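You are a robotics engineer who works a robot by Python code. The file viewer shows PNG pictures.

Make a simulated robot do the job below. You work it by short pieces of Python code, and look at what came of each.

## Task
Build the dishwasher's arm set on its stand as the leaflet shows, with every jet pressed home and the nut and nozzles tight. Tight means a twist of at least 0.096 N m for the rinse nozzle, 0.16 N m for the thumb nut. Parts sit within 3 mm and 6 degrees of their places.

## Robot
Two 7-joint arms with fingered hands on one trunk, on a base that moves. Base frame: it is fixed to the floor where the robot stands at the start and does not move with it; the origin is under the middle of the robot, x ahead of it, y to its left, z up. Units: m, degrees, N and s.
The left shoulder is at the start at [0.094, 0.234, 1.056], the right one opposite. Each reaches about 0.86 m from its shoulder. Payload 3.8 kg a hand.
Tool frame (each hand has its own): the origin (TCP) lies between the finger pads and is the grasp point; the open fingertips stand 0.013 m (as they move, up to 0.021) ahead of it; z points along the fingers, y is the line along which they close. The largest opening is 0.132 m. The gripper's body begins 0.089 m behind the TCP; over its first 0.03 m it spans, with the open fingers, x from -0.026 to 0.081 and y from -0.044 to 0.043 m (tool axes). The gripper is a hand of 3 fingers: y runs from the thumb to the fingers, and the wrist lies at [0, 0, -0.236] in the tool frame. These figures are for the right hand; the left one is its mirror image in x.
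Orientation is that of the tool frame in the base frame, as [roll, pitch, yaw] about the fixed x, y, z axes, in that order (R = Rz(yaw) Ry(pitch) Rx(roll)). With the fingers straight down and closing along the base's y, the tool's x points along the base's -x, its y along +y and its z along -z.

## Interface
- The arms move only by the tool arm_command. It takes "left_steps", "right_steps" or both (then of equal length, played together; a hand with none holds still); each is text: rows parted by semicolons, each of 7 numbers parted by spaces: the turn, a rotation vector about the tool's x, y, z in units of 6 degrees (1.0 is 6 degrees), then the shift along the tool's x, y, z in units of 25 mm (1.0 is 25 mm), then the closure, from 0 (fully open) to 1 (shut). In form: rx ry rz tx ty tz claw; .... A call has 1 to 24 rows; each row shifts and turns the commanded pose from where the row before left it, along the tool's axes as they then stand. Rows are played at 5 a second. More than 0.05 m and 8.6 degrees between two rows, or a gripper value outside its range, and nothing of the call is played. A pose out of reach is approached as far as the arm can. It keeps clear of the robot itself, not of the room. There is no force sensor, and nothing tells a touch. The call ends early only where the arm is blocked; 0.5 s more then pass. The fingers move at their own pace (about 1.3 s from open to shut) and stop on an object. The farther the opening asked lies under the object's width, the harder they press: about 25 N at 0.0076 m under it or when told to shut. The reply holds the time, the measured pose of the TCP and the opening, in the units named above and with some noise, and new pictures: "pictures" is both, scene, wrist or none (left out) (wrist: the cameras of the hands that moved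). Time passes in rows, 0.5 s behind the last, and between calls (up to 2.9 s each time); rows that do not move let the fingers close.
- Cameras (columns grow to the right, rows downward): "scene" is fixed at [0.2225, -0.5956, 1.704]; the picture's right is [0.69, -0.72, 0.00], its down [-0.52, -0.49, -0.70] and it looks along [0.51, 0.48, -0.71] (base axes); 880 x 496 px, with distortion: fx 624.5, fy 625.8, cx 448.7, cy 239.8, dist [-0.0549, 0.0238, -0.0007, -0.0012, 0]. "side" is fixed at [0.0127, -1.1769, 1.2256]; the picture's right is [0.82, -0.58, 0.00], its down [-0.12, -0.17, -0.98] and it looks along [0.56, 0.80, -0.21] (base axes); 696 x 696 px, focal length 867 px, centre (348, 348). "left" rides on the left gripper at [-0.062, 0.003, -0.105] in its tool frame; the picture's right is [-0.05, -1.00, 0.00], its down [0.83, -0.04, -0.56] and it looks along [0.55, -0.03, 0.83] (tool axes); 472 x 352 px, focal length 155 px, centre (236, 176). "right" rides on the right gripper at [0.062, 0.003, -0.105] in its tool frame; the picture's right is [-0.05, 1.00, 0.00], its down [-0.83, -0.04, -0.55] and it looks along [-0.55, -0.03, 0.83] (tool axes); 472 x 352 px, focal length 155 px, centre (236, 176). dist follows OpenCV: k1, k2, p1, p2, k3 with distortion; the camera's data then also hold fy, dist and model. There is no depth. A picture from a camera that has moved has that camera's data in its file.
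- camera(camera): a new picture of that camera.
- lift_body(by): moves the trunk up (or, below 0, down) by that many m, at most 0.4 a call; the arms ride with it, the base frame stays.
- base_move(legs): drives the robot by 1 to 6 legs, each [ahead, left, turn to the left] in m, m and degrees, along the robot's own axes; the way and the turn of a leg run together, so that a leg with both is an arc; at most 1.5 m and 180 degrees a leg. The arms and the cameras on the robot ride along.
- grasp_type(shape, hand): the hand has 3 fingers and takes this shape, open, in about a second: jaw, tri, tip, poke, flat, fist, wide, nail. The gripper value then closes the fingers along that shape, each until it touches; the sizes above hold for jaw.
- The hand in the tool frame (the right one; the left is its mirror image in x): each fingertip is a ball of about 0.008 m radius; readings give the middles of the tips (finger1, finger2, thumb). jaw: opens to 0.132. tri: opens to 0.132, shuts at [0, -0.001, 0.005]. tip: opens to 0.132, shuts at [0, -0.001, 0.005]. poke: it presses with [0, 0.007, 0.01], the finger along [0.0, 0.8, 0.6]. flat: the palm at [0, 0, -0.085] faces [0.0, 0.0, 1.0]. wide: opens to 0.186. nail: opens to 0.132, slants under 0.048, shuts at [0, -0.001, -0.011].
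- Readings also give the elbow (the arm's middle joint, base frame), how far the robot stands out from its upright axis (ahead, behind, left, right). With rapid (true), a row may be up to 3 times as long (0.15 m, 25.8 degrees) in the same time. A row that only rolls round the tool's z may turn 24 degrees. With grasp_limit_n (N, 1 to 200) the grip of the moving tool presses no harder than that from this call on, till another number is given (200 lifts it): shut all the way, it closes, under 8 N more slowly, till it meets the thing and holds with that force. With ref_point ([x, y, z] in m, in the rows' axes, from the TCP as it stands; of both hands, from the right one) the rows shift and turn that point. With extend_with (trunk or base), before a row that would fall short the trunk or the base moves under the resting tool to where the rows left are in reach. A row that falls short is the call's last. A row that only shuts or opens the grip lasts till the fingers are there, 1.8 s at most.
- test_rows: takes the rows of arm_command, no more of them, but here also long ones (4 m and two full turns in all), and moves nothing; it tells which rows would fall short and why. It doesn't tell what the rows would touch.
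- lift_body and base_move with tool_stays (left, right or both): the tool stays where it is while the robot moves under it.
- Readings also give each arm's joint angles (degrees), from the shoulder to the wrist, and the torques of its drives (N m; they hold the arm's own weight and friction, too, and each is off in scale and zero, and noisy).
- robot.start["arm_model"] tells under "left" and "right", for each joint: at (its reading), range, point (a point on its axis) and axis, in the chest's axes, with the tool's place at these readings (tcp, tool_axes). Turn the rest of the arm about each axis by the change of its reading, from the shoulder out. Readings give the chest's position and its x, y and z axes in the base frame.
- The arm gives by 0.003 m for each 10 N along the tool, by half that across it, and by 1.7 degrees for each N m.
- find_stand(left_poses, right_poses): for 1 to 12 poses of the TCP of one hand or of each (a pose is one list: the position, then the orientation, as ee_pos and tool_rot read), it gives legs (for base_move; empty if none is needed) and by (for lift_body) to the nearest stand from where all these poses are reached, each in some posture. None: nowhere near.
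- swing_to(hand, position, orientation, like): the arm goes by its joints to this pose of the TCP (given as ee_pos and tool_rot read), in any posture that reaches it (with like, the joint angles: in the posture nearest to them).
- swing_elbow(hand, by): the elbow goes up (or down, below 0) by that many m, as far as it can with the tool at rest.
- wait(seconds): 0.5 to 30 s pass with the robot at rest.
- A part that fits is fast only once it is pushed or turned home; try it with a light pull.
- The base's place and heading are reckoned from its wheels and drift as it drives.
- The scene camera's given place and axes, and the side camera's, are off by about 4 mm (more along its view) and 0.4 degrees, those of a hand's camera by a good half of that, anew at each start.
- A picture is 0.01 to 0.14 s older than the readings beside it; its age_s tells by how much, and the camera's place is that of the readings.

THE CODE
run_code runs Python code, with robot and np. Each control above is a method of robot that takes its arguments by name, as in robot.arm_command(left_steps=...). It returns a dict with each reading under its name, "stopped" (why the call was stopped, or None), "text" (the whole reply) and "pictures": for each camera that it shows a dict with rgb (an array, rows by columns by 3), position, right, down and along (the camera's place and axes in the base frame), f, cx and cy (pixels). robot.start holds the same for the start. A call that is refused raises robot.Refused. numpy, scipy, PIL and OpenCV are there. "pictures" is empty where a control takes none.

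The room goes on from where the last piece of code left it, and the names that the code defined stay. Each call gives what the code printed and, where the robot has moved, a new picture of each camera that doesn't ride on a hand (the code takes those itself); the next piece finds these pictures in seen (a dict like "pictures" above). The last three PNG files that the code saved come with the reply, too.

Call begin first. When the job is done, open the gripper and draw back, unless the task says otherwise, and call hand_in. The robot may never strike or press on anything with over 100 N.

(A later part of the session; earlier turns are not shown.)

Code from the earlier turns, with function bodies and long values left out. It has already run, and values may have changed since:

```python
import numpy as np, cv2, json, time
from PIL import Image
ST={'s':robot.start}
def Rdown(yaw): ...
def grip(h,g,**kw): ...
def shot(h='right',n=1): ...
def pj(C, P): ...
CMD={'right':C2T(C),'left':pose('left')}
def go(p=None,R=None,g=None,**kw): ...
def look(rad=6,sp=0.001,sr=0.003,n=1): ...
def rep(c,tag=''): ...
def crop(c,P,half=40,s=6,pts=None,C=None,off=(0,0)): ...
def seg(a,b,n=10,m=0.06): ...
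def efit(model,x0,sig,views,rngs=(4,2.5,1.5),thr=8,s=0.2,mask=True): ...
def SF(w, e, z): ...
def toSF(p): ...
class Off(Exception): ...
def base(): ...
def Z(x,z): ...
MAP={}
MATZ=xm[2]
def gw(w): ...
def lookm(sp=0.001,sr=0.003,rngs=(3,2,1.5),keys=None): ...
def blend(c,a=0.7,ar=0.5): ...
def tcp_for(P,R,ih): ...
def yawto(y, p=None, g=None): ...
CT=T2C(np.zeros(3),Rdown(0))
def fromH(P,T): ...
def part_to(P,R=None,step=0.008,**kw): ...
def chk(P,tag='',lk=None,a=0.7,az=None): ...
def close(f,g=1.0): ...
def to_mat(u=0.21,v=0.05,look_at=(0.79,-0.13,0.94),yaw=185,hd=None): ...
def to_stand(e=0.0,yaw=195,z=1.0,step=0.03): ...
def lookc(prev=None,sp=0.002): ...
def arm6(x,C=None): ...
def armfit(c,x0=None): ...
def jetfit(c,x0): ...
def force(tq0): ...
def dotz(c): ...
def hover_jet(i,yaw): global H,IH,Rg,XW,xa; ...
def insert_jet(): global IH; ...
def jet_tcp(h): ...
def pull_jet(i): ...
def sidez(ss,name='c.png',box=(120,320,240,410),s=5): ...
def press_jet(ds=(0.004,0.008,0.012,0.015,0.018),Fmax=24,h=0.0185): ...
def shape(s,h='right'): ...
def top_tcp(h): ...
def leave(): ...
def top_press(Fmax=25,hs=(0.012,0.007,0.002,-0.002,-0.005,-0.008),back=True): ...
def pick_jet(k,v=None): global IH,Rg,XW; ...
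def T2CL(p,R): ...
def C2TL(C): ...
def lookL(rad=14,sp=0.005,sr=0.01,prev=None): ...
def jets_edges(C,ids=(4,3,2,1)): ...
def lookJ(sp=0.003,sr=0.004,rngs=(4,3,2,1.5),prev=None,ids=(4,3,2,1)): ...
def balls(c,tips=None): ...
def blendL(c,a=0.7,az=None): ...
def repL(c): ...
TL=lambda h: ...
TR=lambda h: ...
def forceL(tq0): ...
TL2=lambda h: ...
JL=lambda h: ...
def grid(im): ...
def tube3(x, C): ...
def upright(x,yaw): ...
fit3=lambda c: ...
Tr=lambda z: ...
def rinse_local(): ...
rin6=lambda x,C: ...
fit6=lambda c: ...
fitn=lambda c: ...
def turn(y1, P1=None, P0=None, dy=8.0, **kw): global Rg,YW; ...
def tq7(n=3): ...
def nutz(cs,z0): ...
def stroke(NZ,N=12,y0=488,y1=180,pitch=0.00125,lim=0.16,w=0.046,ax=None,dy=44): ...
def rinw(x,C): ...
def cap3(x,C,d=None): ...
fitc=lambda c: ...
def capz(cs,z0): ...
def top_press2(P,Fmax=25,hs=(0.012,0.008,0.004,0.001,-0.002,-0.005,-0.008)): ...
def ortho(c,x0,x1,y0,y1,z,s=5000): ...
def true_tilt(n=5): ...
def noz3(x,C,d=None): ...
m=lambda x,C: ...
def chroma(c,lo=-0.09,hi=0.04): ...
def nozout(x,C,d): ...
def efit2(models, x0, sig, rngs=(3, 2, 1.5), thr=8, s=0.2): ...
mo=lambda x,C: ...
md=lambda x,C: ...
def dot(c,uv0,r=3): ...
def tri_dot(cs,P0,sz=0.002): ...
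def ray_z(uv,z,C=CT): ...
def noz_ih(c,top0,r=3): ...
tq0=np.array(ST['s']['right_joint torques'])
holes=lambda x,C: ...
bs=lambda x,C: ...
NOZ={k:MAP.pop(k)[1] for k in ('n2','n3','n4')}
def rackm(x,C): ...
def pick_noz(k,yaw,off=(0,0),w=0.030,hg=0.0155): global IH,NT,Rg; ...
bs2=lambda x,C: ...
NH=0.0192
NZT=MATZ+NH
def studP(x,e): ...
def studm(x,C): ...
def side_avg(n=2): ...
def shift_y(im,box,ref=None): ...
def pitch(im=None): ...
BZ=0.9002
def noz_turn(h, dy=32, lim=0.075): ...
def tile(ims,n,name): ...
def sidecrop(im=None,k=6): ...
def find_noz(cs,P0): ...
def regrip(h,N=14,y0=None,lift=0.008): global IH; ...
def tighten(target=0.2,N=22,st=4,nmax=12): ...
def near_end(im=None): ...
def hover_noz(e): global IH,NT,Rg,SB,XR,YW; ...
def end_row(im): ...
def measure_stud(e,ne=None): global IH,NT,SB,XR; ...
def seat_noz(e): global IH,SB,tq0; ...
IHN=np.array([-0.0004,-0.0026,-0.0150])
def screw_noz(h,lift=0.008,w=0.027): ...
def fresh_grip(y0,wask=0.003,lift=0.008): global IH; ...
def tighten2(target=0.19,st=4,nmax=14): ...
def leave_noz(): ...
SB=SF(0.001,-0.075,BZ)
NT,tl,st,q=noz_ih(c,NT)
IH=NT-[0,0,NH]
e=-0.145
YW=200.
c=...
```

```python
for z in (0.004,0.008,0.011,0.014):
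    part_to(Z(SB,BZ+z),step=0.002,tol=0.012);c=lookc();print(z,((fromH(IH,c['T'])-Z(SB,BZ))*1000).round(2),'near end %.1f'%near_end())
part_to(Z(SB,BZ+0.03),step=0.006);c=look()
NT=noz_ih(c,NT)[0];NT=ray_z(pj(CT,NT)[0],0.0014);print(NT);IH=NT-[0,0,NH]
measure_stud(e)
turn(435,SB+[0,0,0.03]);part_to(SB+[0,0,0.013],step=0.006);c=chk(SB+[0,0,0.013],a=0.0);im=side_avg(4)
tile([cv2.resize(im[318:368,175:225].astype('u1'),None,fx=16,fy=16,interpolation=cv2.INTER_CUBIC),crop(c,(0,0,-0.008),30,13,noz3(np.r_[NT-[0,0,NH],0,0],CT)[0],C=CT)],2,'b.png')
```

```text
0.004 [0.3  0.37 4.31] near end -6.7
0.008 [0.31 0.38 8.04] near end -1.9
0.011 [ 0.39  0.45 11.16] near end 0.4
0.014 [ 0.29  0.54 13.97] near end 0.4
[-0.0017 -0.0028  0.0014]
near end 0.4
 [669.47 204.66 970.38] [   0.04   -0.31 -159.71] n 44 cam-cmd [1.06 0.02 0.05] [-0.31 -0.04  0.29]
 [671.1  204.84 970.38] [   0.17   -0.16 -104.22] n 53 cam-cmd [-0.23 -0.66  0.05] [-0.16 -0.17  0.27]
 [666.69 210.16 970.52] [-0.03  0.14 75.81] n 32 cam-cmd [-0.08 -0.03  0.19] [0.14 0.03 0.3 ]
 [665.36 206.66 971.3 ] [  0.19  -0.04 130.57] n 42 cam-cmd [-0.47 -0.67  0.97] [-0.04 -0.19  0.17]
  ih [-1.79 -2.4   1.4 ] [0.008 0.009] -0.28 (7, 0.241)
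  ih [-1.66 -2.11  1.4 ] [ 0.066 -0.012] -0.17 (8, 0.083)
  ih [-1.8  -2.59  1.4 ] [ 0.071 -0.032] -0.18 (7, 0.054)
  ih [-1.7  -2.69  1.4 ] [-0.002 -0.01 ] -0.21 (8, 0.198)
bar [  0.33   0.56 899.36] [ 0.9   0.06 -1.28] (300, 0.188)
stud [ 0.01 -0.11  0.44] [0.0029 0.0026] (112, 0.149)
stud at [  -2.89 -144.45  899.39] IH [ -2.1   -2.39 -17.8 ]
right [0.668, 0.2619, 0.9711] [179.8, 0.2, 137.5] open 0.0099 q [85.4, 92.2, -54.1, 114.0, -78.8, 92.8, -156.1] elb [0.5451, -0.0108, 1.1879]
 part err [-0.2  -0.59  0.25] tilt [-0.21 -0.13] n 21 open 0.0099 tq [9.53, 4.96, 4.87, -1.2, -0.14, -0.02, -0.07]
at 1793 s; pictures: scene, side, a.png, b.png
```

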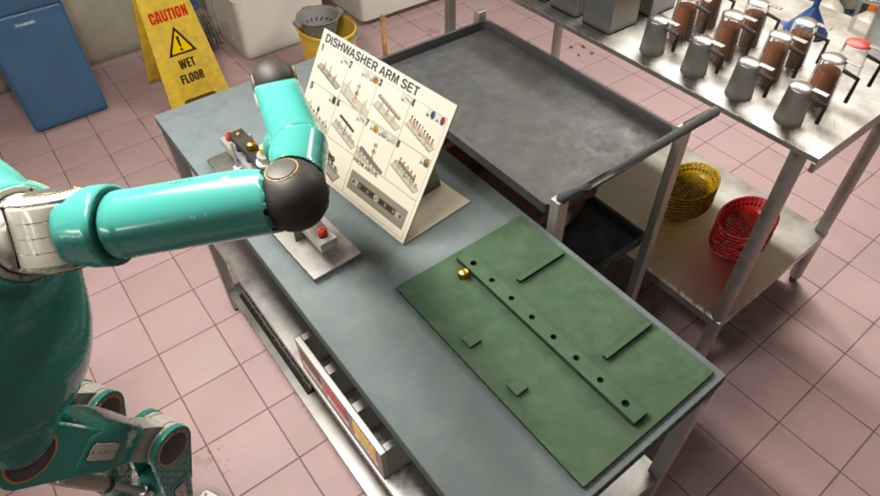

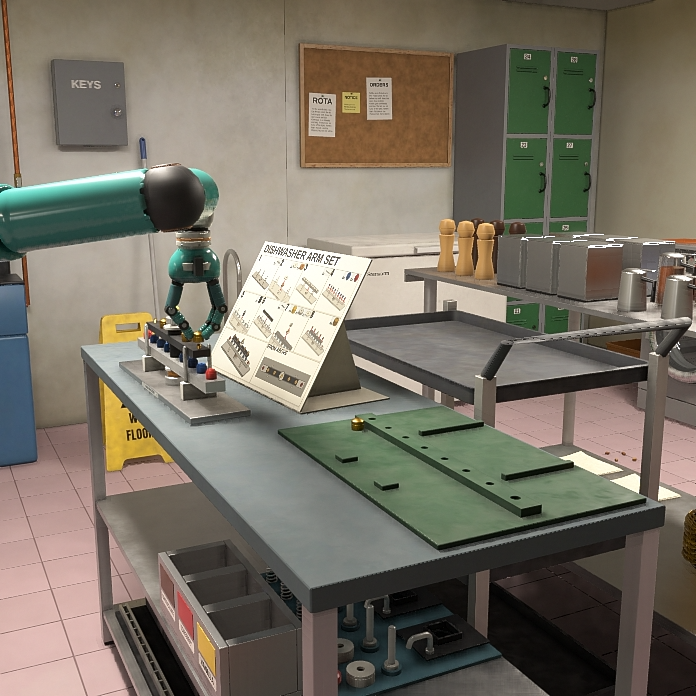

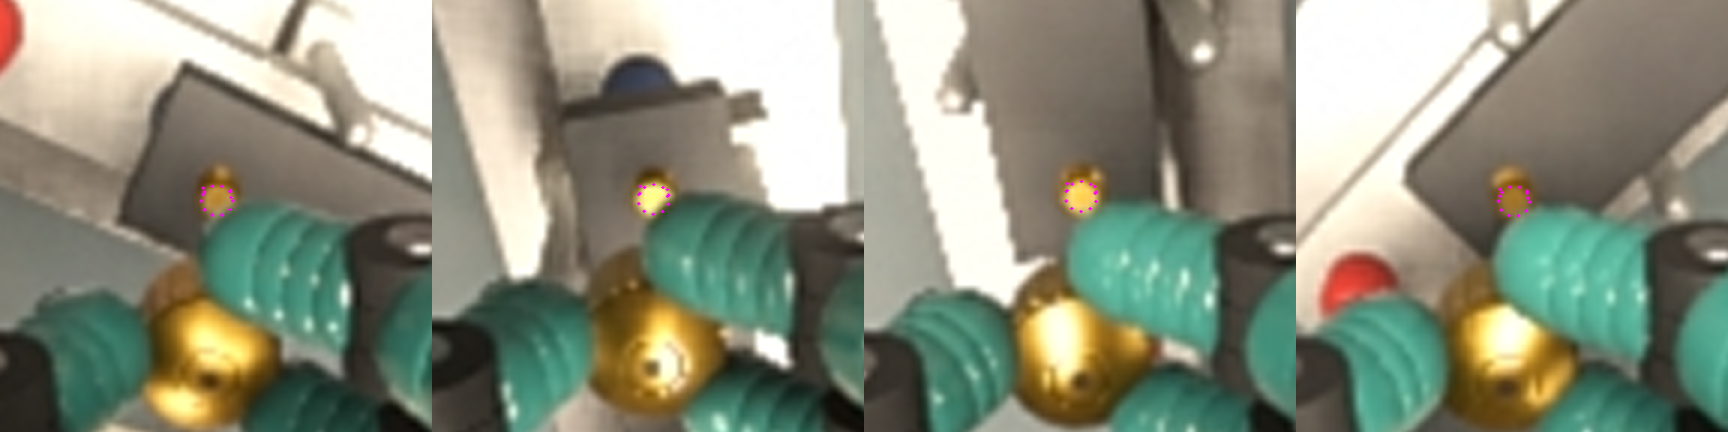

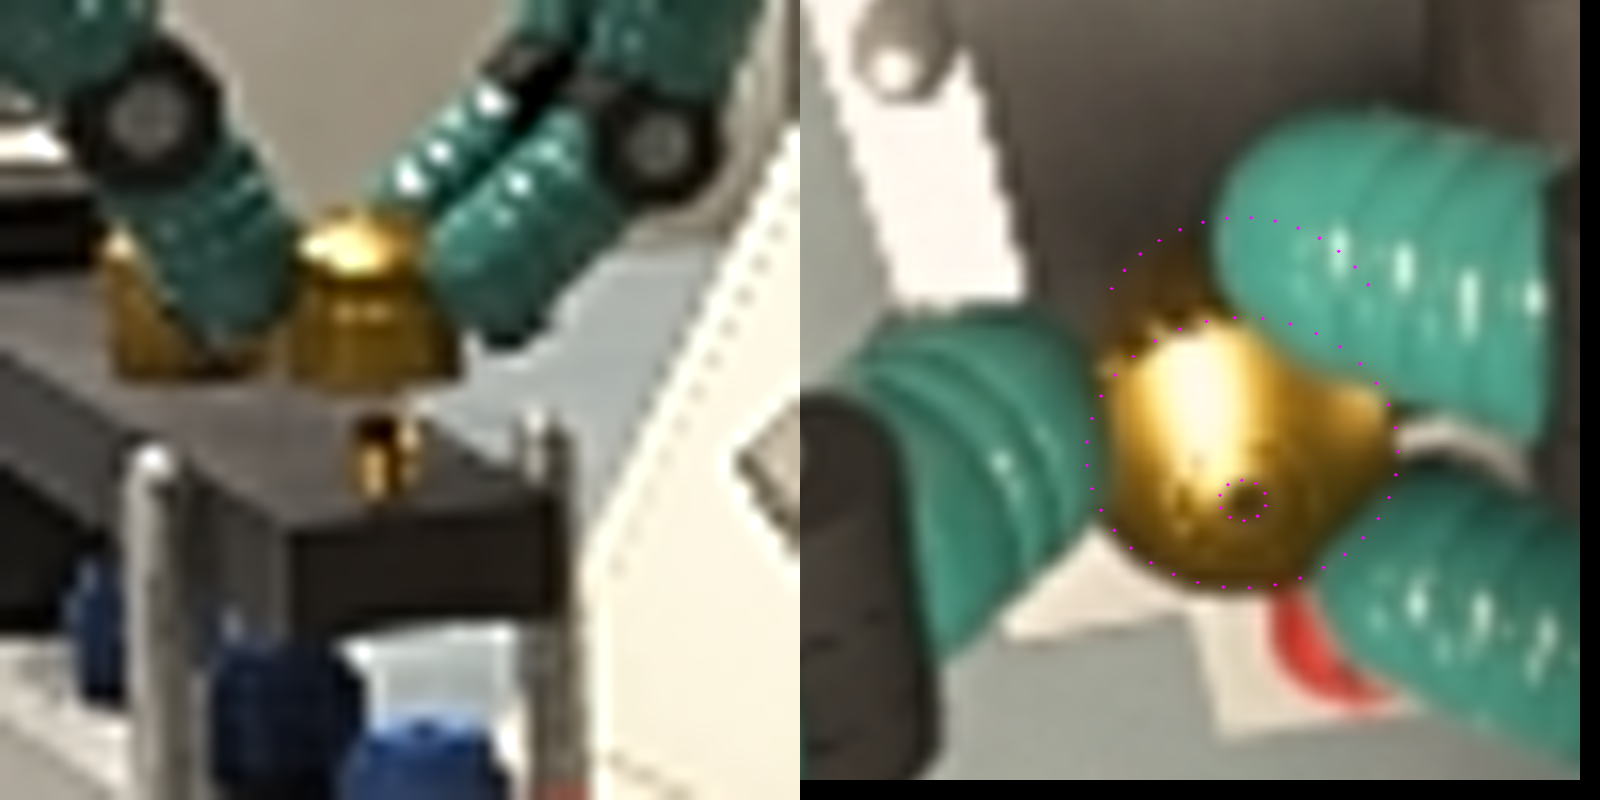

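```python
def try_in(e,yaw,offs=None):
    global SB,tq0
    turn(yaw,SB+[0,0,0.014]);c=chk(SB+[0,0,0.014],'hover',a=0.4);ne0=near_end();S0=SB.copy();tq0=np.array(ST['s']['right_joint torques'])
    offs=[(0,0)]+[(0.0009*np.cos(a),0.0009*np.sin(a)) for a in np.radians([-26,154,64,244,19,199,109,289])] if offs is None else offs
    for o in offs:
        S=S0+np.r_[o,0];part_to(S+[0,0,0.0115],step=0.002);c=look();er=fromH(IH,c['T'])-S0
        part_to(S+[0,0,0.0052],step=0.002,tol=0.012);c=lookc(c);e2=fromH(IH,c['T'])-S0;ne=near_end();drop=-(ne-ne0)*(-e/0.16)
        print('offset',(np.array(o)*1000).round(1),'hover',(er[:2]*1000).round(2),'down',(e2*1000).round(2),'stud sank %.1f'%drop,'base over bar %.1f'%(e2[2]*1000+drop),'F %.1f'%force(tq0))
        if e2[2]*1000+drop<6.7: SB=S;return True
        part_to(S+[0,0,0.0115],step=0.002,tol=0.012)
    return False
ok=try_in(e,484.5);print(ok);c=lookc();tile([crop(c,(0,0,-0.008),30,8,None,C=CT),sidecrop()],2,'a.png')
```

```text
hover part err [ 0.16 -0.15  0.04] tilt [ 0.04 -0.08] n 32 open 0.0094 tq [9.41, 5.08, 4.87, -1.86, -0.11, -0.02, -0.16]
offset [0 0] hover [ 0.55 -0.15] down [ 0.59 -0.35  5.32] stud sank 0.1 base over bar 5.4 F -0.1
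True
at 1797 s; pictures: scene, side, a.png
```

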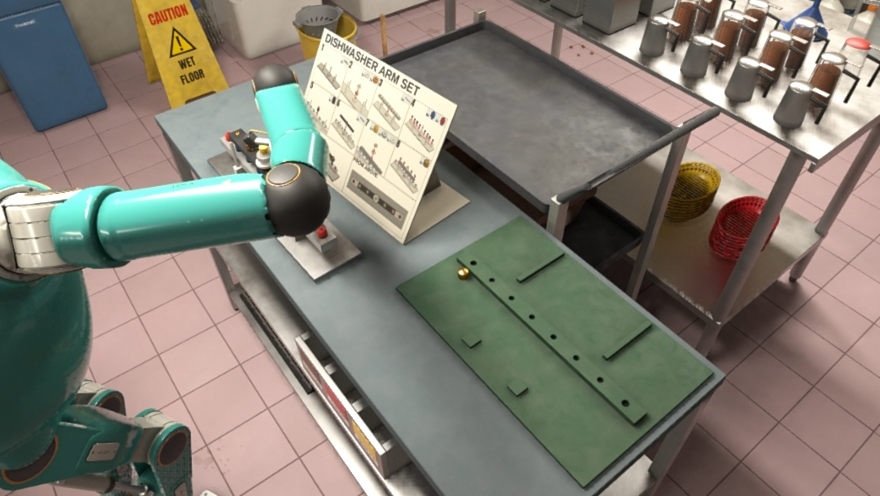

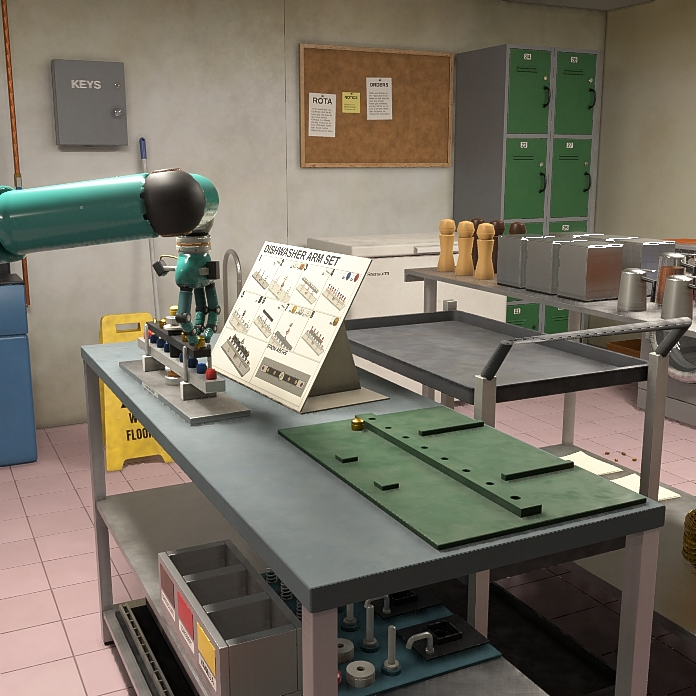

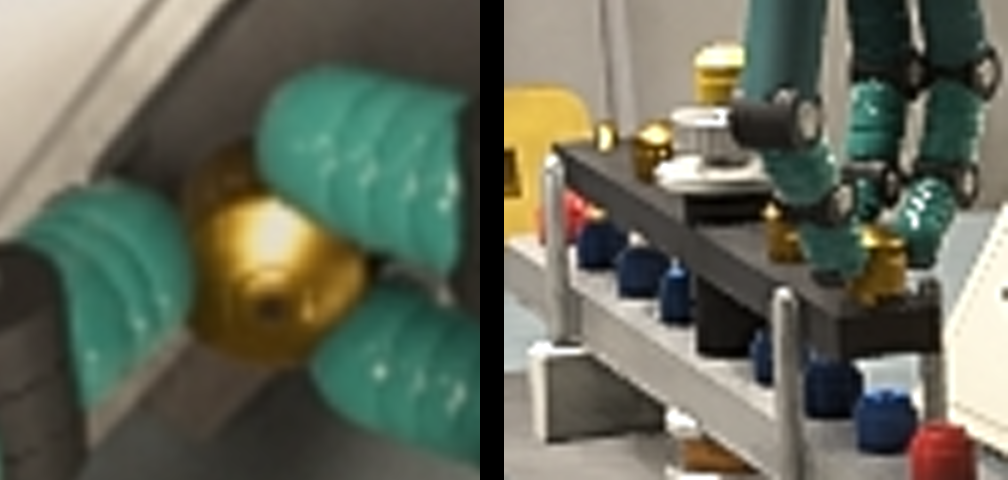

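```python
def probe(e,zs):
    for z in zs:
        P=Z(SB,BZ+z);part_to(P,step=0.0015,tol=0.012);c=lookc();er=fromH(IH,c['T'])-P;ne=near_end();h=z+er[2]+ne*1e-3*e/0.16
        print('z %.1f'%(z*1000),(er*1000).round(2),'F %.1f'%force(tq0),'near end %.1f'%ne,'base over bar %.1f'%(h*1000),((noz_ih(c,NT)[0]-NT)*1000).round(2)[:2])
        if abs(force(tq0))>3: break
    return c
c=probe(e,(0.003,0.0015,0.0,-0.0012,0.001,0.003,0.005))
```

```text
z 3.0 [-0.15 -0.19 -0.09] F 0.3 near end -1.4 base over bar 4.2 [0.07 0.28]
z 1.5 [-0.18 -0.22 -0.08] F -0.2 near end -3.1 base over bar 4.2 [-0.03  0.39]
z 0.0 [-0.22 -0.32  0.17] F 0.6 near end -4.2 base over bar 4.0 [-0.03  0.48]
z -1.2 [ 0.2  -0.62 -0.06] F -0.3 near end -5.7 base over bar 3.9 [-0.02  0.68]
z 1.0 [-0.07 -0.39  0.22] F -1.1 near end -3.2 base over bar 4.1 [0.08 0.38]
z 3.0 [ 0.3  -0.32 -0.25] F -0.9 near end -1.4 base over bar 4.0 [0.07 0.28]
z 5.0 [ 0.21 -0.07 -1.14] F -1.9 near end -0.2 base over bar 4.0 [0.06 0.09]
at 1801 s; pictures: scene, side
```

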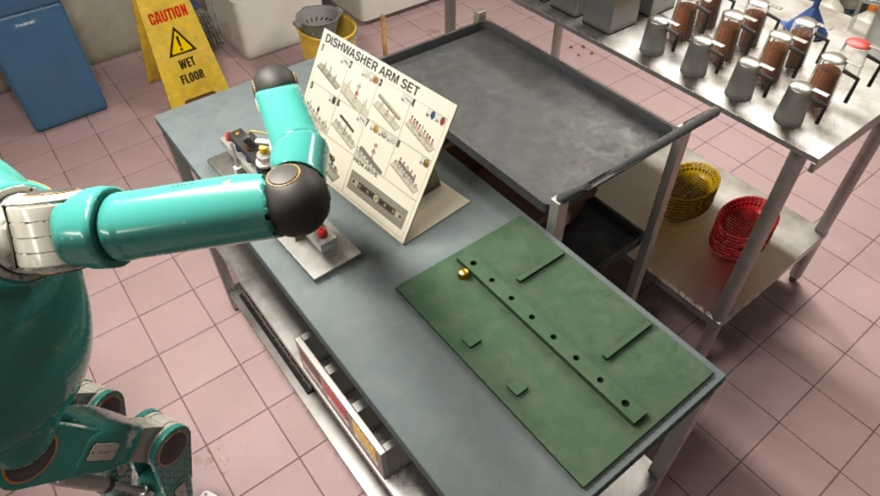

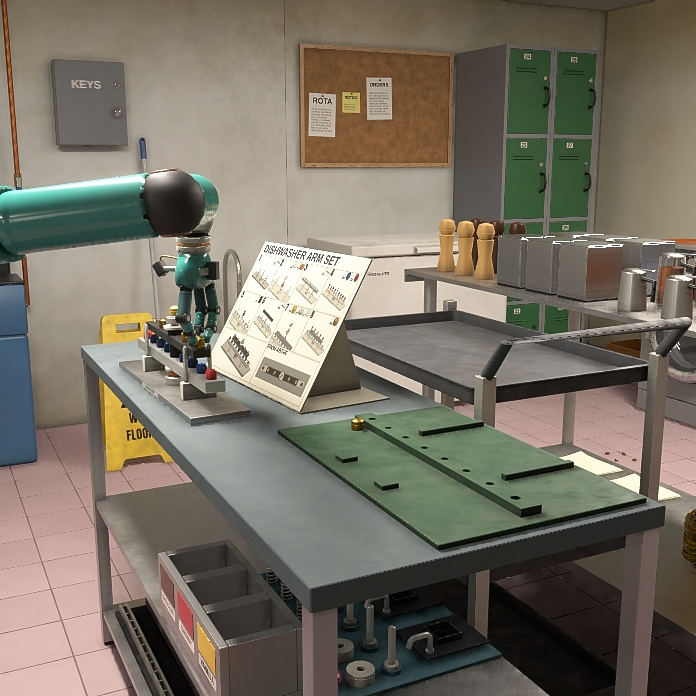

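```python
c=probe(e,(0.0068,));caught=near_end()>1.2;print('caught',caught)
part_to(Z(SB,BZ+0.004),step=0.0015,tol=0.012)
if caught:
    SB=SF(0.0,e,BZ);IH[:2]=noz_ih(c,NT)[0][:2];part_to(Z(SB,BZ+0.004),step=0.001,tol=0.012)
    hit,hN=noz_turn(0.004,dy=40);c=lookc();print(hit,hN,((fromH(IH,c['T'])-SB)*1000).round(2),'near end %.1f'%near_end(),c['tips'])
tile([crop(c,(0,0,-0.008),30,8,None,C=CT),sidecrop()],2,'a.png')
```

```text
z 6.8 [ 0.29  0.11 -0.44] F -1.6 near end 2.2 base over bar 4.4 [ 0.16 -0.2 ]
caught True
   444:-0.08/0.2 404:-0.10/0.4 364:-0.08/-0.5 324:-0.01/-1.1 284:-0.08/-2.4 244:-0.10/-0.9 204:-0.08/-0.4 172:-0.01/0.1
False 0.0031330555555555556 [0.73 0.16 3.42] near end 0.3 [[0.0117, 0.0094, 0.0047], [-0.0134, 0.0146, 0.0042], [-0.0001, -0.0133, 0.0034]]
at 1815 s; pictures: scene, side, a.png
```

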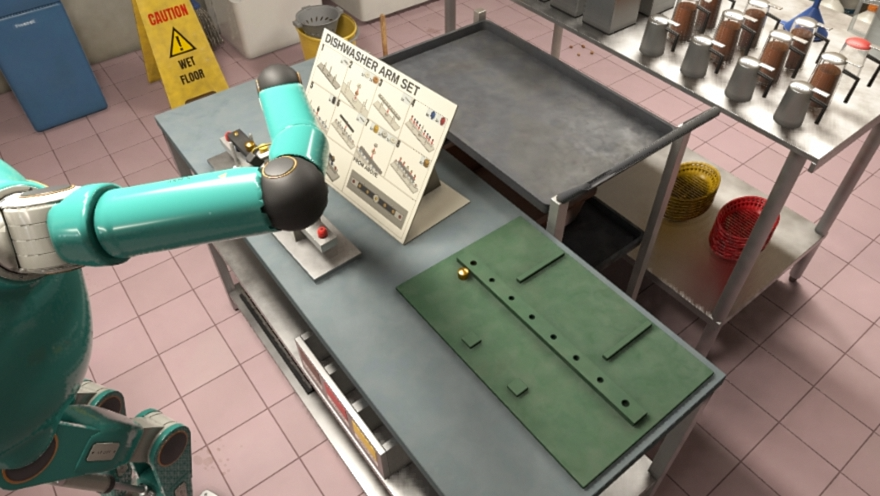

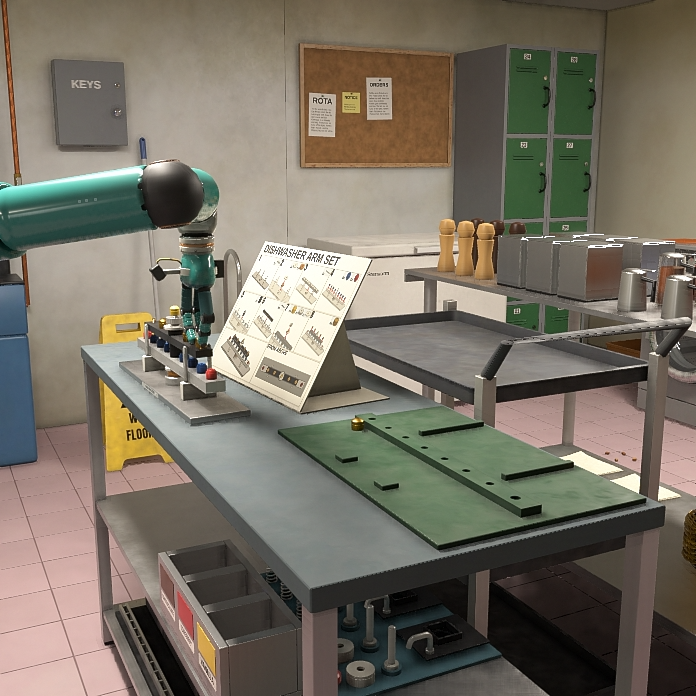

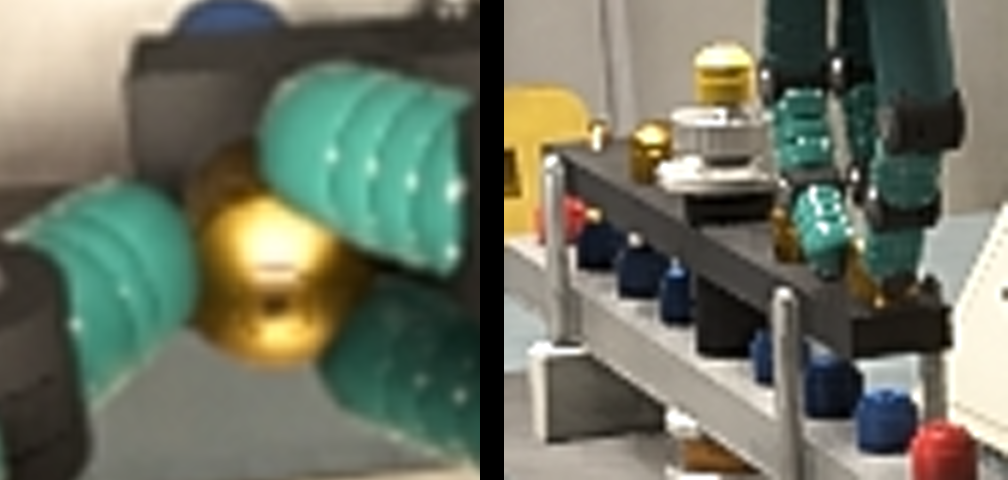

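```python
def locate_noz(e,h,y0,lift=0.009):
    global IH
    IH=IHN.copy();zl=BZ+h+lift;part_to(Z(SB,zl),step=0.004);cs=[];ne=None
    ys=[v for v in(200,255,435) if YW+5<v<y0-5] if YW<200 else [v for v in (255,200,435) if v!=y0]
    for y in ys+[y0]:
        if abs(y-YW)>1: turn(y,Z(SB,zl))
        c=look()
        if y==255: ne=near_end()
        if c['n']>14: cs.append(c)
    ne=near_end() if ne is None else ne;dz=float(np.clip(-ne*1e-3*e/0.16,-0.007,0.007))
    P,res,st=find_noz(cs,Z(SB,BZ+h+NH+dz));d=P-Z(SB,BZ+h+NH)
    print(' nozzle at',(toSF(P)*1000).round(2),'near end %.1f'%ne,'base over bar %.1f'%((P[2]-NH-BZ-dz)*1000),'res %.2f'%res,st,[c['n'] for c in cs])
    if res>1.5 or np.abs(d[:2]).max()>0.005 or abs(d[2])>0.009: tile([crop(c,P,25,8,[P]) for c in cs],4,'a.png');raise Off('nozzle not found')
    if c['n']>20: p,R=CMD['right'];CMD['right']=(p+0.35*(c['T'][0]-p),R)
    return P
def regrip2(e,h,y0,wask=0.005):
    P=locate_noz(e,h,y0);tq=np.array(ST['s']['right_joint torques']);part_to(P-[0,0,NH],step=0.003);F=force(tq)
    if F>3: raise Off('touch going down %.1f'%F)
    close(12);close(200,gw(wask));c=lookc();t,_,st,_=noz_ih(c,IHN+[0,0,NH],4);print(' ih',(t*1000).round(2),st,'hand err',((c['T'][0]-CMD['right'][0])*1000).round(2),c['n'],'F %.1f'%F)
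    if np.linalg.norm(t[:2]-IHN[:2])<0.002: IH[:2]=0.5*(t[:2]+IHN[:2])
    part_to(Z(SB,BZ+h),step=0.0015,tol=0.012);return c
def screw_on(e,h,y0,n=5):
    ims=[]
    for k in range(n):
        grip('right',gw(0.027),grasp_limit_n=14);h=max(h,0.0002);c=regrip2(e,h,y0);ims.append(crop(c,(0,0,-0.008),30,6,None,C=CT))
        hit,h=noz_turn(h,dy=15 if h<0.0013 else 40);print(hit,round(h*1000,2),ST['s']['right_fingertips'])
        if hit: break
    c=lookc();tile(ims+[crop(c,(0,0,-0.008),30,6,None,C=CT),sidecrop(k=4)],4,'a.png');return hit,h
hit,hN=screw_on(e,0.0022,484.5,1)
```

```text
nozzle at [   1.47 -146.1   915.22] near end -6.7 base over bar 1.9 res 0.63 [-0.27, -0.17, -0.16, -0.19] [37, 39, 20, 29]
closed 0.0106 [[0.0119, 0.013, 0.0051], [-0.0123, 0.0145, 0.0054], [-0.0004, -0.012, 0.0039]]
closed 0.0107 [[0.0119, 0.013, 0.0051], [-0.0123, 0.0123, 0.005], [0.0001, -0.0123, 0.0037]]
 ih [-1.94 -3.7   4.2 ] -0.19 hand err [ 0.48  0.15 -0.09] 26 F -1.0
   444:-0.10/0.7 404:-0.10/1.6 364:-0.04/0.7 324:-0.08/1.3 284:-0.01/0.7 244:-0.07/1.6 204:0.04/1.1 172:-0.08/0.5
False 1.33 [[0.0115, 0.0122, 0.0039], [-0.012, 0.0132, 0.0056], [0.0001, -0.0123, 0.0037]]
at 1844 s; pictures: scene, side, a.png
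```

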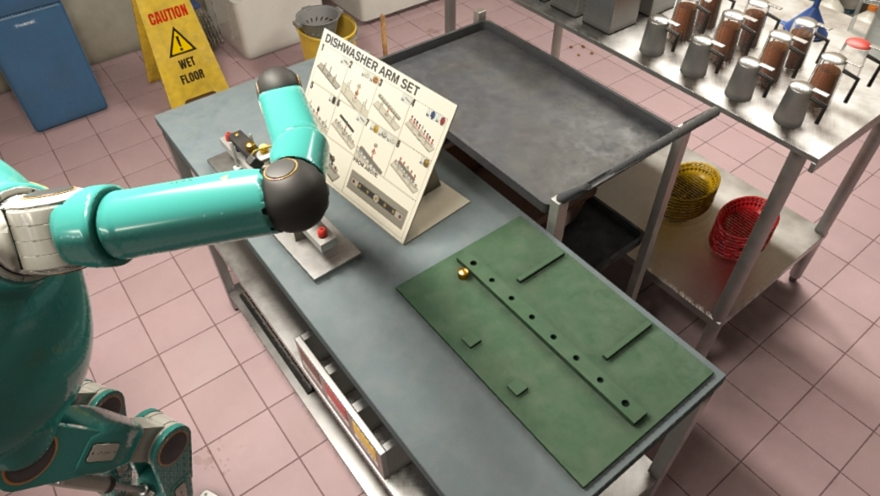

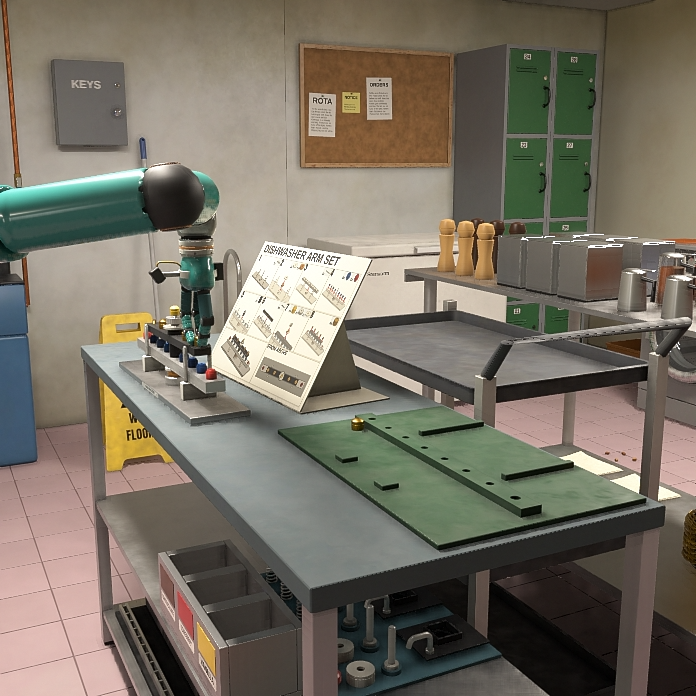

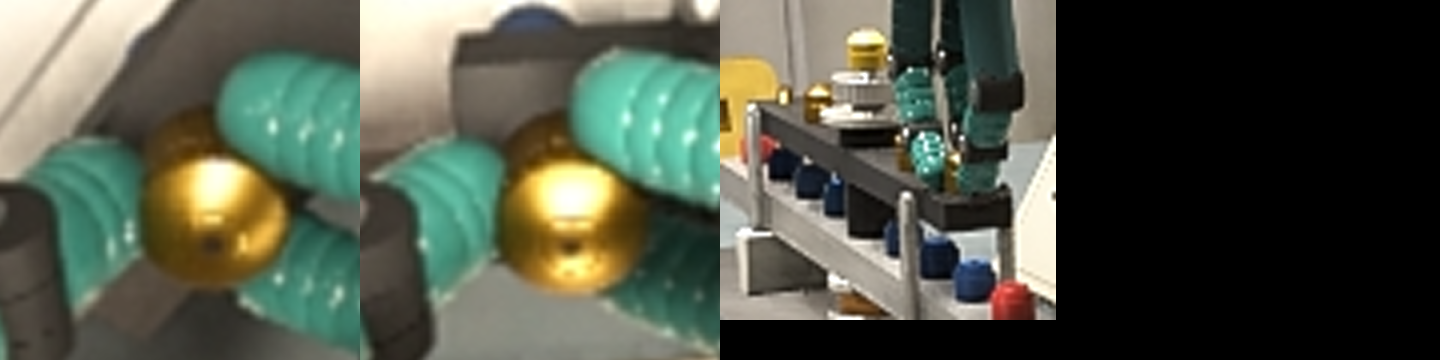

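```python
IHN=np.array([-0.0004,-0.0026,-0.0163])
hit,hN=screw_on(e,hN,484.5,3)
```

```text
nozzle at [  -0.29 -146.02  914.36] near end -6.7 base over bar 1.0 res 0.55 [-0.28, -0.18, -0.15, -0.18] [39, 37, 21, 28]
closed 0.0128 [[0.0121, 0.0118, 0.005], [-0.0119, 0.0107, 0.005], [0.0, -0.0155, 0.0031]]
closed 0.0128 [[0.0121, 0.0118, 0.005], [-0.0122, 0.0094, 0.0045], [0.0, -0.0135, 0.0035]]
 ih [ 0.18 -1.34  2.9 ] -0.18 hand err [-0.23  0.66  0.31] 25 F 0.3
   444:-0.10/0.8 404:-0.04/-0.1 364:-0.04/2.4 324:-0.01/-0.0 284:-0.08/1.1 244:-0.04/0.5 204:-0.08/-0.1 172:-0.01/0.9
False 0.47 [[0.0119, 0.0111, 0.0053], [-0.0122, 0.0099, 0.0048], [0.0, -0.0135, 0.0035]]
 nozzle at [  -1.08 -146.03  912.91] near end -6.9 base over bar -0.2 res 0.44 [-0.27, -0.14, -0.14, -0.18] [39, 37, 20, 28]
closed 0.0098 [[0.0119, 0.0113, 0.0046], [-0.0123, 0.0151, 0.005], [-0.0001, -0.0128, 0.0036]]
closed 0.0099 [[0.0119, 0.011, 0.0056], [-0.0123, 0.0151, 0.005], [-0.0001, -0.0113, 0.0039]]
 ih [-2.28 -3.42  2.9 ] -0.19 hand err [-0.33  1.03  0.1 ] 26 F 0.9
   469:0.01/0.7 454:-0.01/-0.2 439:-0.08/1.1 424:-0.01/0.5 409:-0.01/0.9 394:-0.01/-0.0 379:0.01/0.6 364:-0.07/-0.7 349:-0.01/1.5 334:0.07/0.3 319:-0.01/1.1 304:0.08/0.1
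True -0.03 [[0.0121, 0.0081, 0.0042], [-0.0121, 0.0165, 0.0051], [-0.0001, -0.0117, 0.0038]]
at 1903 s; pictures: scene, side, a.png
```

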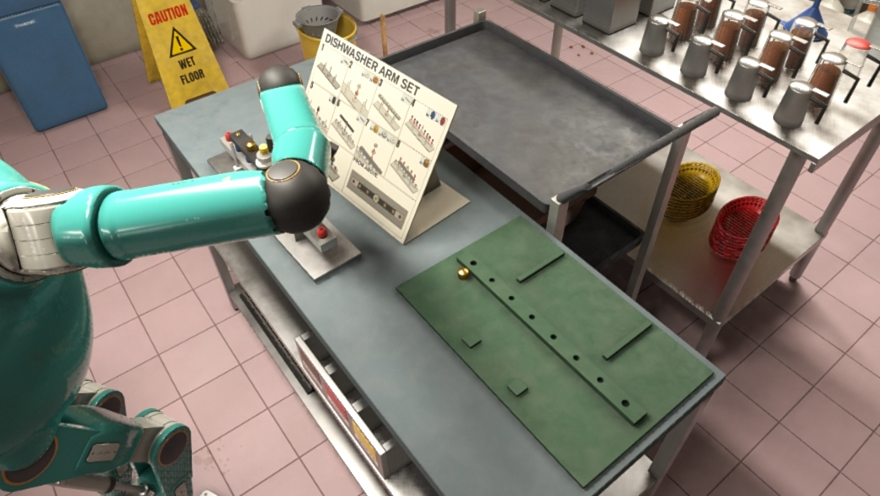

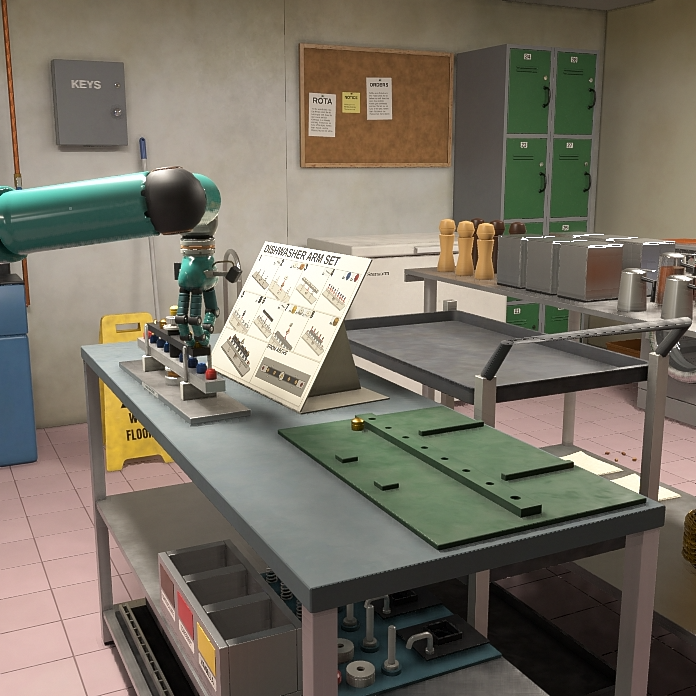

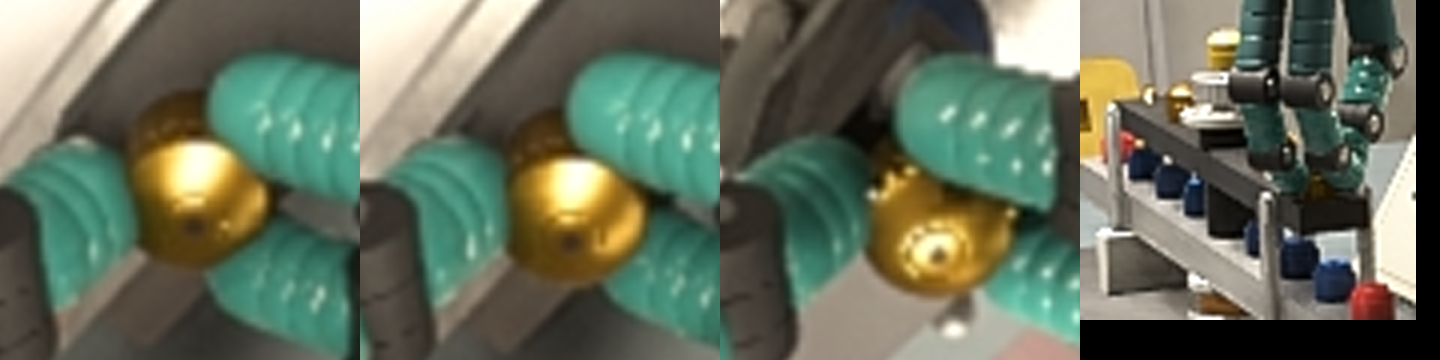

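```python
IHN=np.array([-0.0004,-0.0026,-0.0157])
grip('right',gw(0.029),grasp_limit_n=14);c0=regrip2(e,0.0,484.5,wask=0.003);t=tighten2(0.19,4,16);c=lookc()
tile([crop(c0,(0,0,-0.008),30,8,None,C=CT),crop(c,(0,0,-0.008),30,8,None,C=CT),sidecrop()],3,'a.png')
```

```text
nozzle at [  -2.99 -145.87  912.59] near end -7.0 base over bar -0.5 res 0.23 [-0.16, -0.27, -0.14, -0.17] [38, 37, 20, 27]
closed 0.0116 [[0.0112, 0.0139, 0.0051], [-0.0119, 0.0143, 0.006], [-0.0004, -0.0137, 0.0042]]
closed 0.0112 [[0.0113, 0.0133, 0.0052], [-0.012, 0.013, 0.0053], [0.0006, -0.0134, 0.0031]]
 ih [-0.44 -3.02  3.5 ] -0.18 hand err [-0.59 -0.07  0.5 ] 25 F -0.5
  480 twist 0.06 tips y [13.3, 12.2, -12.0] z [5.2, 4.1, 3.0]
  476 twist 0.12 tips y [13.3, 12.2, -12.0] z [5.2, 4.1, 3.0]
  472 twist 0.10 tips y [13.3, 12.2, -12.0] z [5.2, 4.1, 3.0]
  468 twist 0.18 tips y [13.3, 12.2, -12.0] z [5.2, 4.1, 3.0]
  464 twist 0.16 tips y [11.9, 12.2, -12.0] z [4.6, 4.1, 3.0]
  460 twist 0.11 tips y [11.0, 13.0, -12.0] z [3.6, 4.9, 3.0]
  456 twist 0.20 tips y [11.0, 13.0, -12.0] z [3.6, 4.9, 3.0]
at 1931 s; pictures: scene, side, a.png
```

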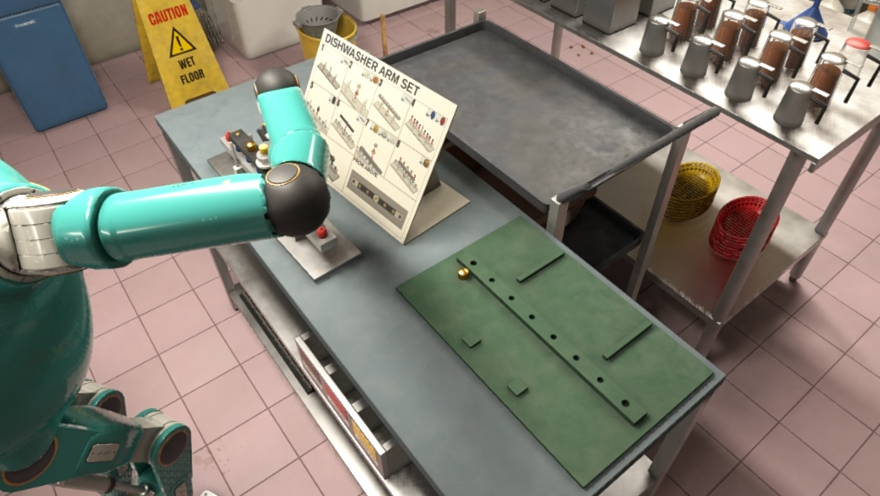

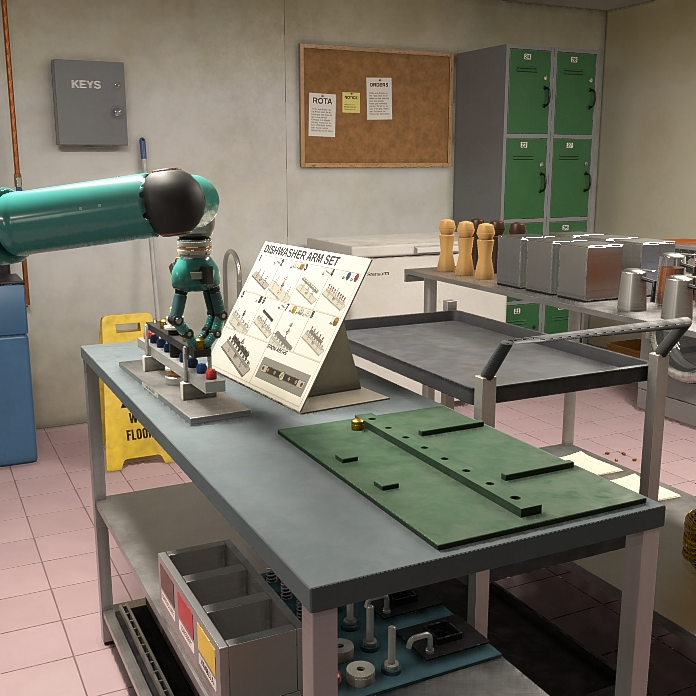

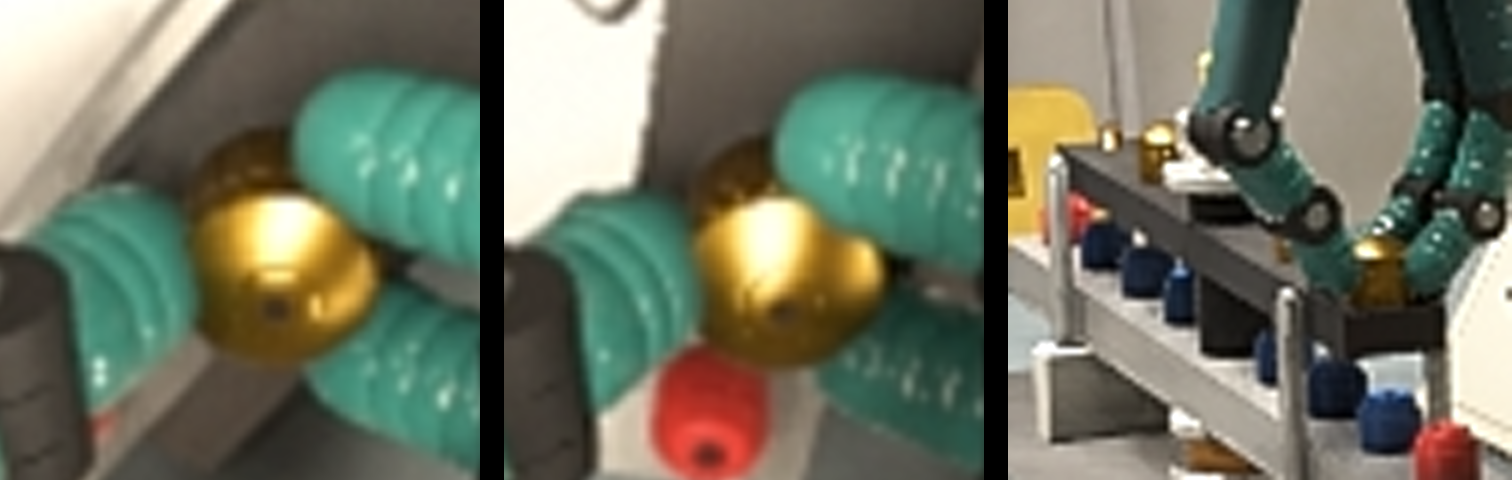

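```python
go(CMD['right'][0]+[0,0,0.002],step=0.002,tol=0.012);leave_noz();print('near end %.1f'%near_end())
to_mat(0.21,0.07)
b=NOZ['n4'];Rg=Rdown(186.3);yawto(186.3,Z(tcp_for(Z(b,0),Rg,(0,0.0026,0)),0.875),gw(0.028));c=lookm(0.003,0.005,(5,3,2,1.5));rep(c);blend(c,0.9,0.8)
go(Z(CMD['right'][0],0.845),Rg,step=0.012);c=lookm(0.0015);rep(c);blend(c,0.6,0.5)
P,r,st=tri_dot([c],Z(b,NZT),0.0001);print(((P-Z(b,NZT))*1000).round(2),st);NOZ['n4'][:2]=P[:2]
xk=MAP['rack'][1];u=np.array([np.cos(xk[3]),np.sin(xk[3]),0]);v=np.array([-np.sin(xk[3]),np.cos(xk[3]),0])
em=lambda x,C:seg(xk[:3]+v*0.33+u*x[0],xk[:3]+v*0.41+u*x[0],20)
x,sd,q=efit(em,[-0.016],[.002],[c],(2,1.5));print('rack near edge',x,q,'nozzle centre to it',(x[0]-(P-xk[:3])@u)*1000)
Image.fromarray(crop(c,Z(P,0.808),50,8,np.vstack([em(x,0)[0],noz3(np.r_[P[:2],MATZ,0,0],c['C'])[0]]))).save('a.png')
```

```text
rest -0.07
near end -0.5
matfix 7.5 6.0 score 277 next 180
(201, 0.12)
fix [ 1.  -1.9  0.7] 0.93
 [813.96 -80.82 875.38] [  -1.36    0.06 -173.98] n (146, 0.144) cam-cmd [ 2.59 -0.52  0.38] [ 0.06  1.36 -0.28]
 [811.88 -80.26 844.92] [  -0.22    0.15 -173.42] n (123, 0.191) cam-cmd [-1.83  0.51 -0.08] [0.15 0.22 0.28]
[ 0.42 -0.15  0.  ] [-0.23]
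rack near edge [-0.0161] (17, 0.106) nozzle centre to it 14.282258309664668
at 1953 s; pictures: scene, side, a.png
```

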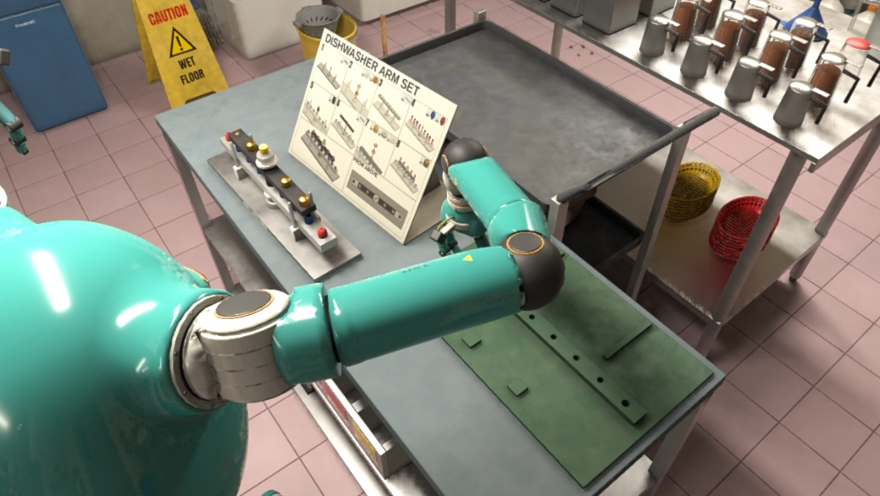

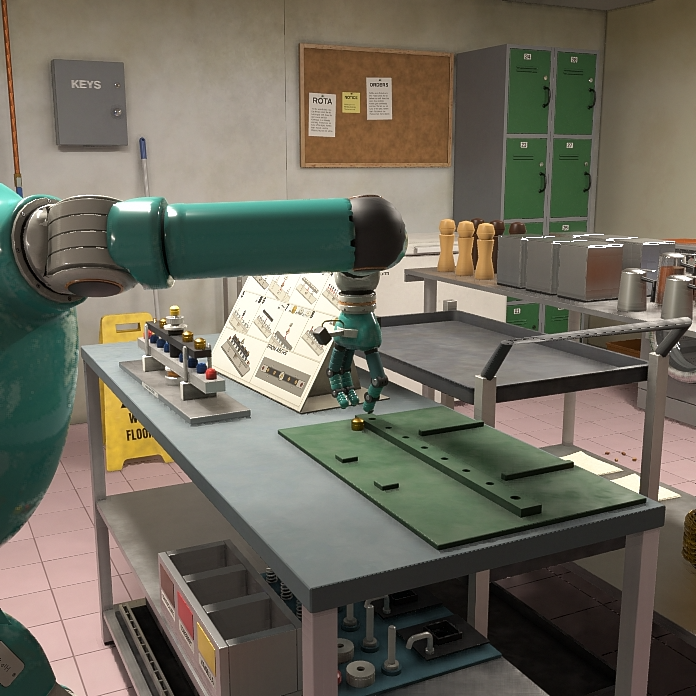

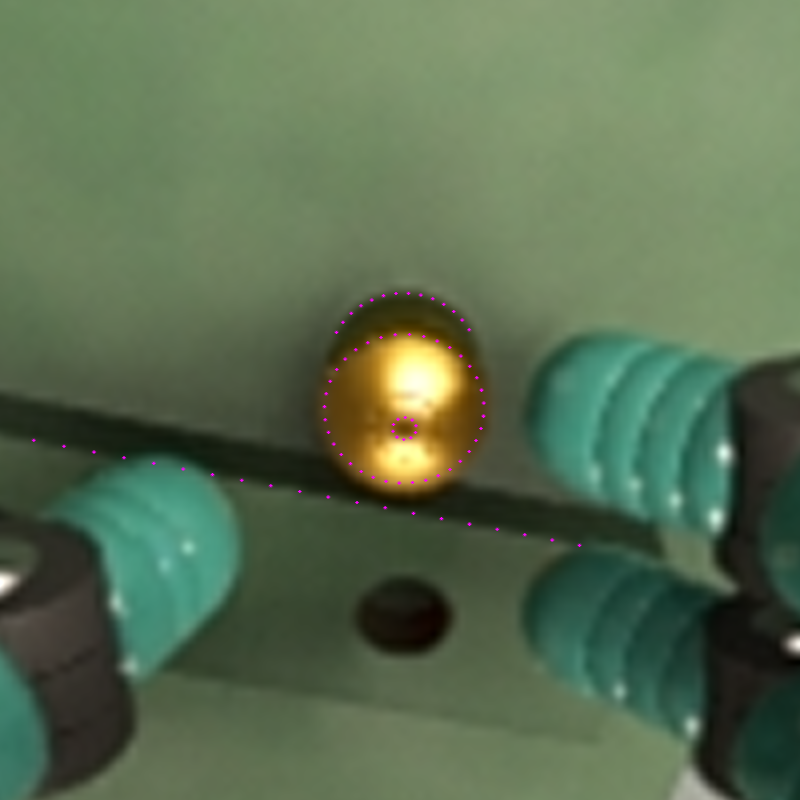

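```python
b=NOZ['n4'];T=lambda z:Z(tcp_for(Z(b,0),Rg,(0,0.0026,0)),z)-u*0.003
go(T(0.829),Rg,step=0.008);c=lookm();rep(c);blend(c,0.4,0.4);tq0=np.array(ST['s']['right_joint torques'])
for z in(0.821,0.816,MATZ+0.0158):
    go(T(z),step=0.003);c=lookm();F=force(tq0);rep(c,'F %.1f'%F)
    if F>3 or c['T'][0][2]-z>0.0017: raise Off('touch')
im0=crop(c,(0,0,-0.004),40,7,None,C=CT)
close(8);c=lookm();im1=crop(c,(0,0,-0.004),40,7,None,C=CT)
go(T(MATZ+0.0161)-u*0.009,step=0.002);go(T(MATZ+0.0156)-u*0.009,step=0.002);grip('right',gw(0.030));c=lookm();rep(c)
P,r,st=tri_dot([c],Z(b,NZT)-u*0.011,0.0001);print(((P-Z(b,NZT))*1000).round(2),st);NOZ['n4'][:2]=P[:2]
go(Z(CMD['right'][0],0.83),step=0.004)
tile([im0,im1,crop(c,(0,0,-0.004),40,7,None,C=CT)],3,'b.png')
pick_noz('n4',186.3,hg=0.0152)
```

```text
[809.38 -80.06 828.84] [  -0.15    0.16 -173.28] n (106, 0.229) cam-cmd [ 0.54 -0.07 -0.16] [0.16 0.14 0.42]
F 1.6 [809.19 -79.84 821.11] [   0.49    0.08 -173.21] n (103, 0.243) cam-cmd [0.35 0.15 0.11] [ 0.02 -0.55  0.32]
F 1.5 [809.29 -79.79 816.48] [   0.52    0.11 -173.24] n (99, 0.221) cam-cmd [0.46 0.2  0.48] [ 0.05 -0.58  0.29]
F 2.5 [809.12 -79.8  812.15] [   0.52    0.13 -173.25] n (96, 0.197) cam-cmd [0.28 0.19 0.59] [ 0.06 -0.58  0.28]
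closed 0.0096 [[0.012, 0.0109, 0.0043], [-0.0123, 0.0135, 0.0062], [0.0005, -0.0135, 0.0031]]
 [800.1  -78.4  812.16] [   0.59    0.11 -173.2 ] n (99, 0.19) cam-cmd [0.16 0.24 0.8 ] [ 0.04 -0.65  0.33]
[-9.05  1.53  0.  ] [-0.27]
 [803.62 -79.15 875.74] [   0.14    0.1  -173.82] n (139, 0.154) cam-cmd [ 0.87 -0.23  0.74] [ 0.1  -0.14 -0.12]
 [802.14 -78.63 844.23] [   0.14    0.02 -173.83] n (123, 0.253) cam-cmd [-0.61  0.3  -0.77] [ 0.02 -0.14 -0.13]
Traceback (most recent call last):
  File "code155", line 12, in <module>
    pick_noz('n4',186.3,hg=0.0152)
    ~~~~~~~~^^^^^^^^^^^^^^^^^^^^^^
  File "code126", line 9, in pick_noz
    if c['n'][1]>0.25 or c['n'][0]<40: raise Off('poor fix')
                                       ^^^^^^^^^^^^^^^^^^^^^
Off: poor fix
at 1966 s; pictures: scene, side, b.png
```

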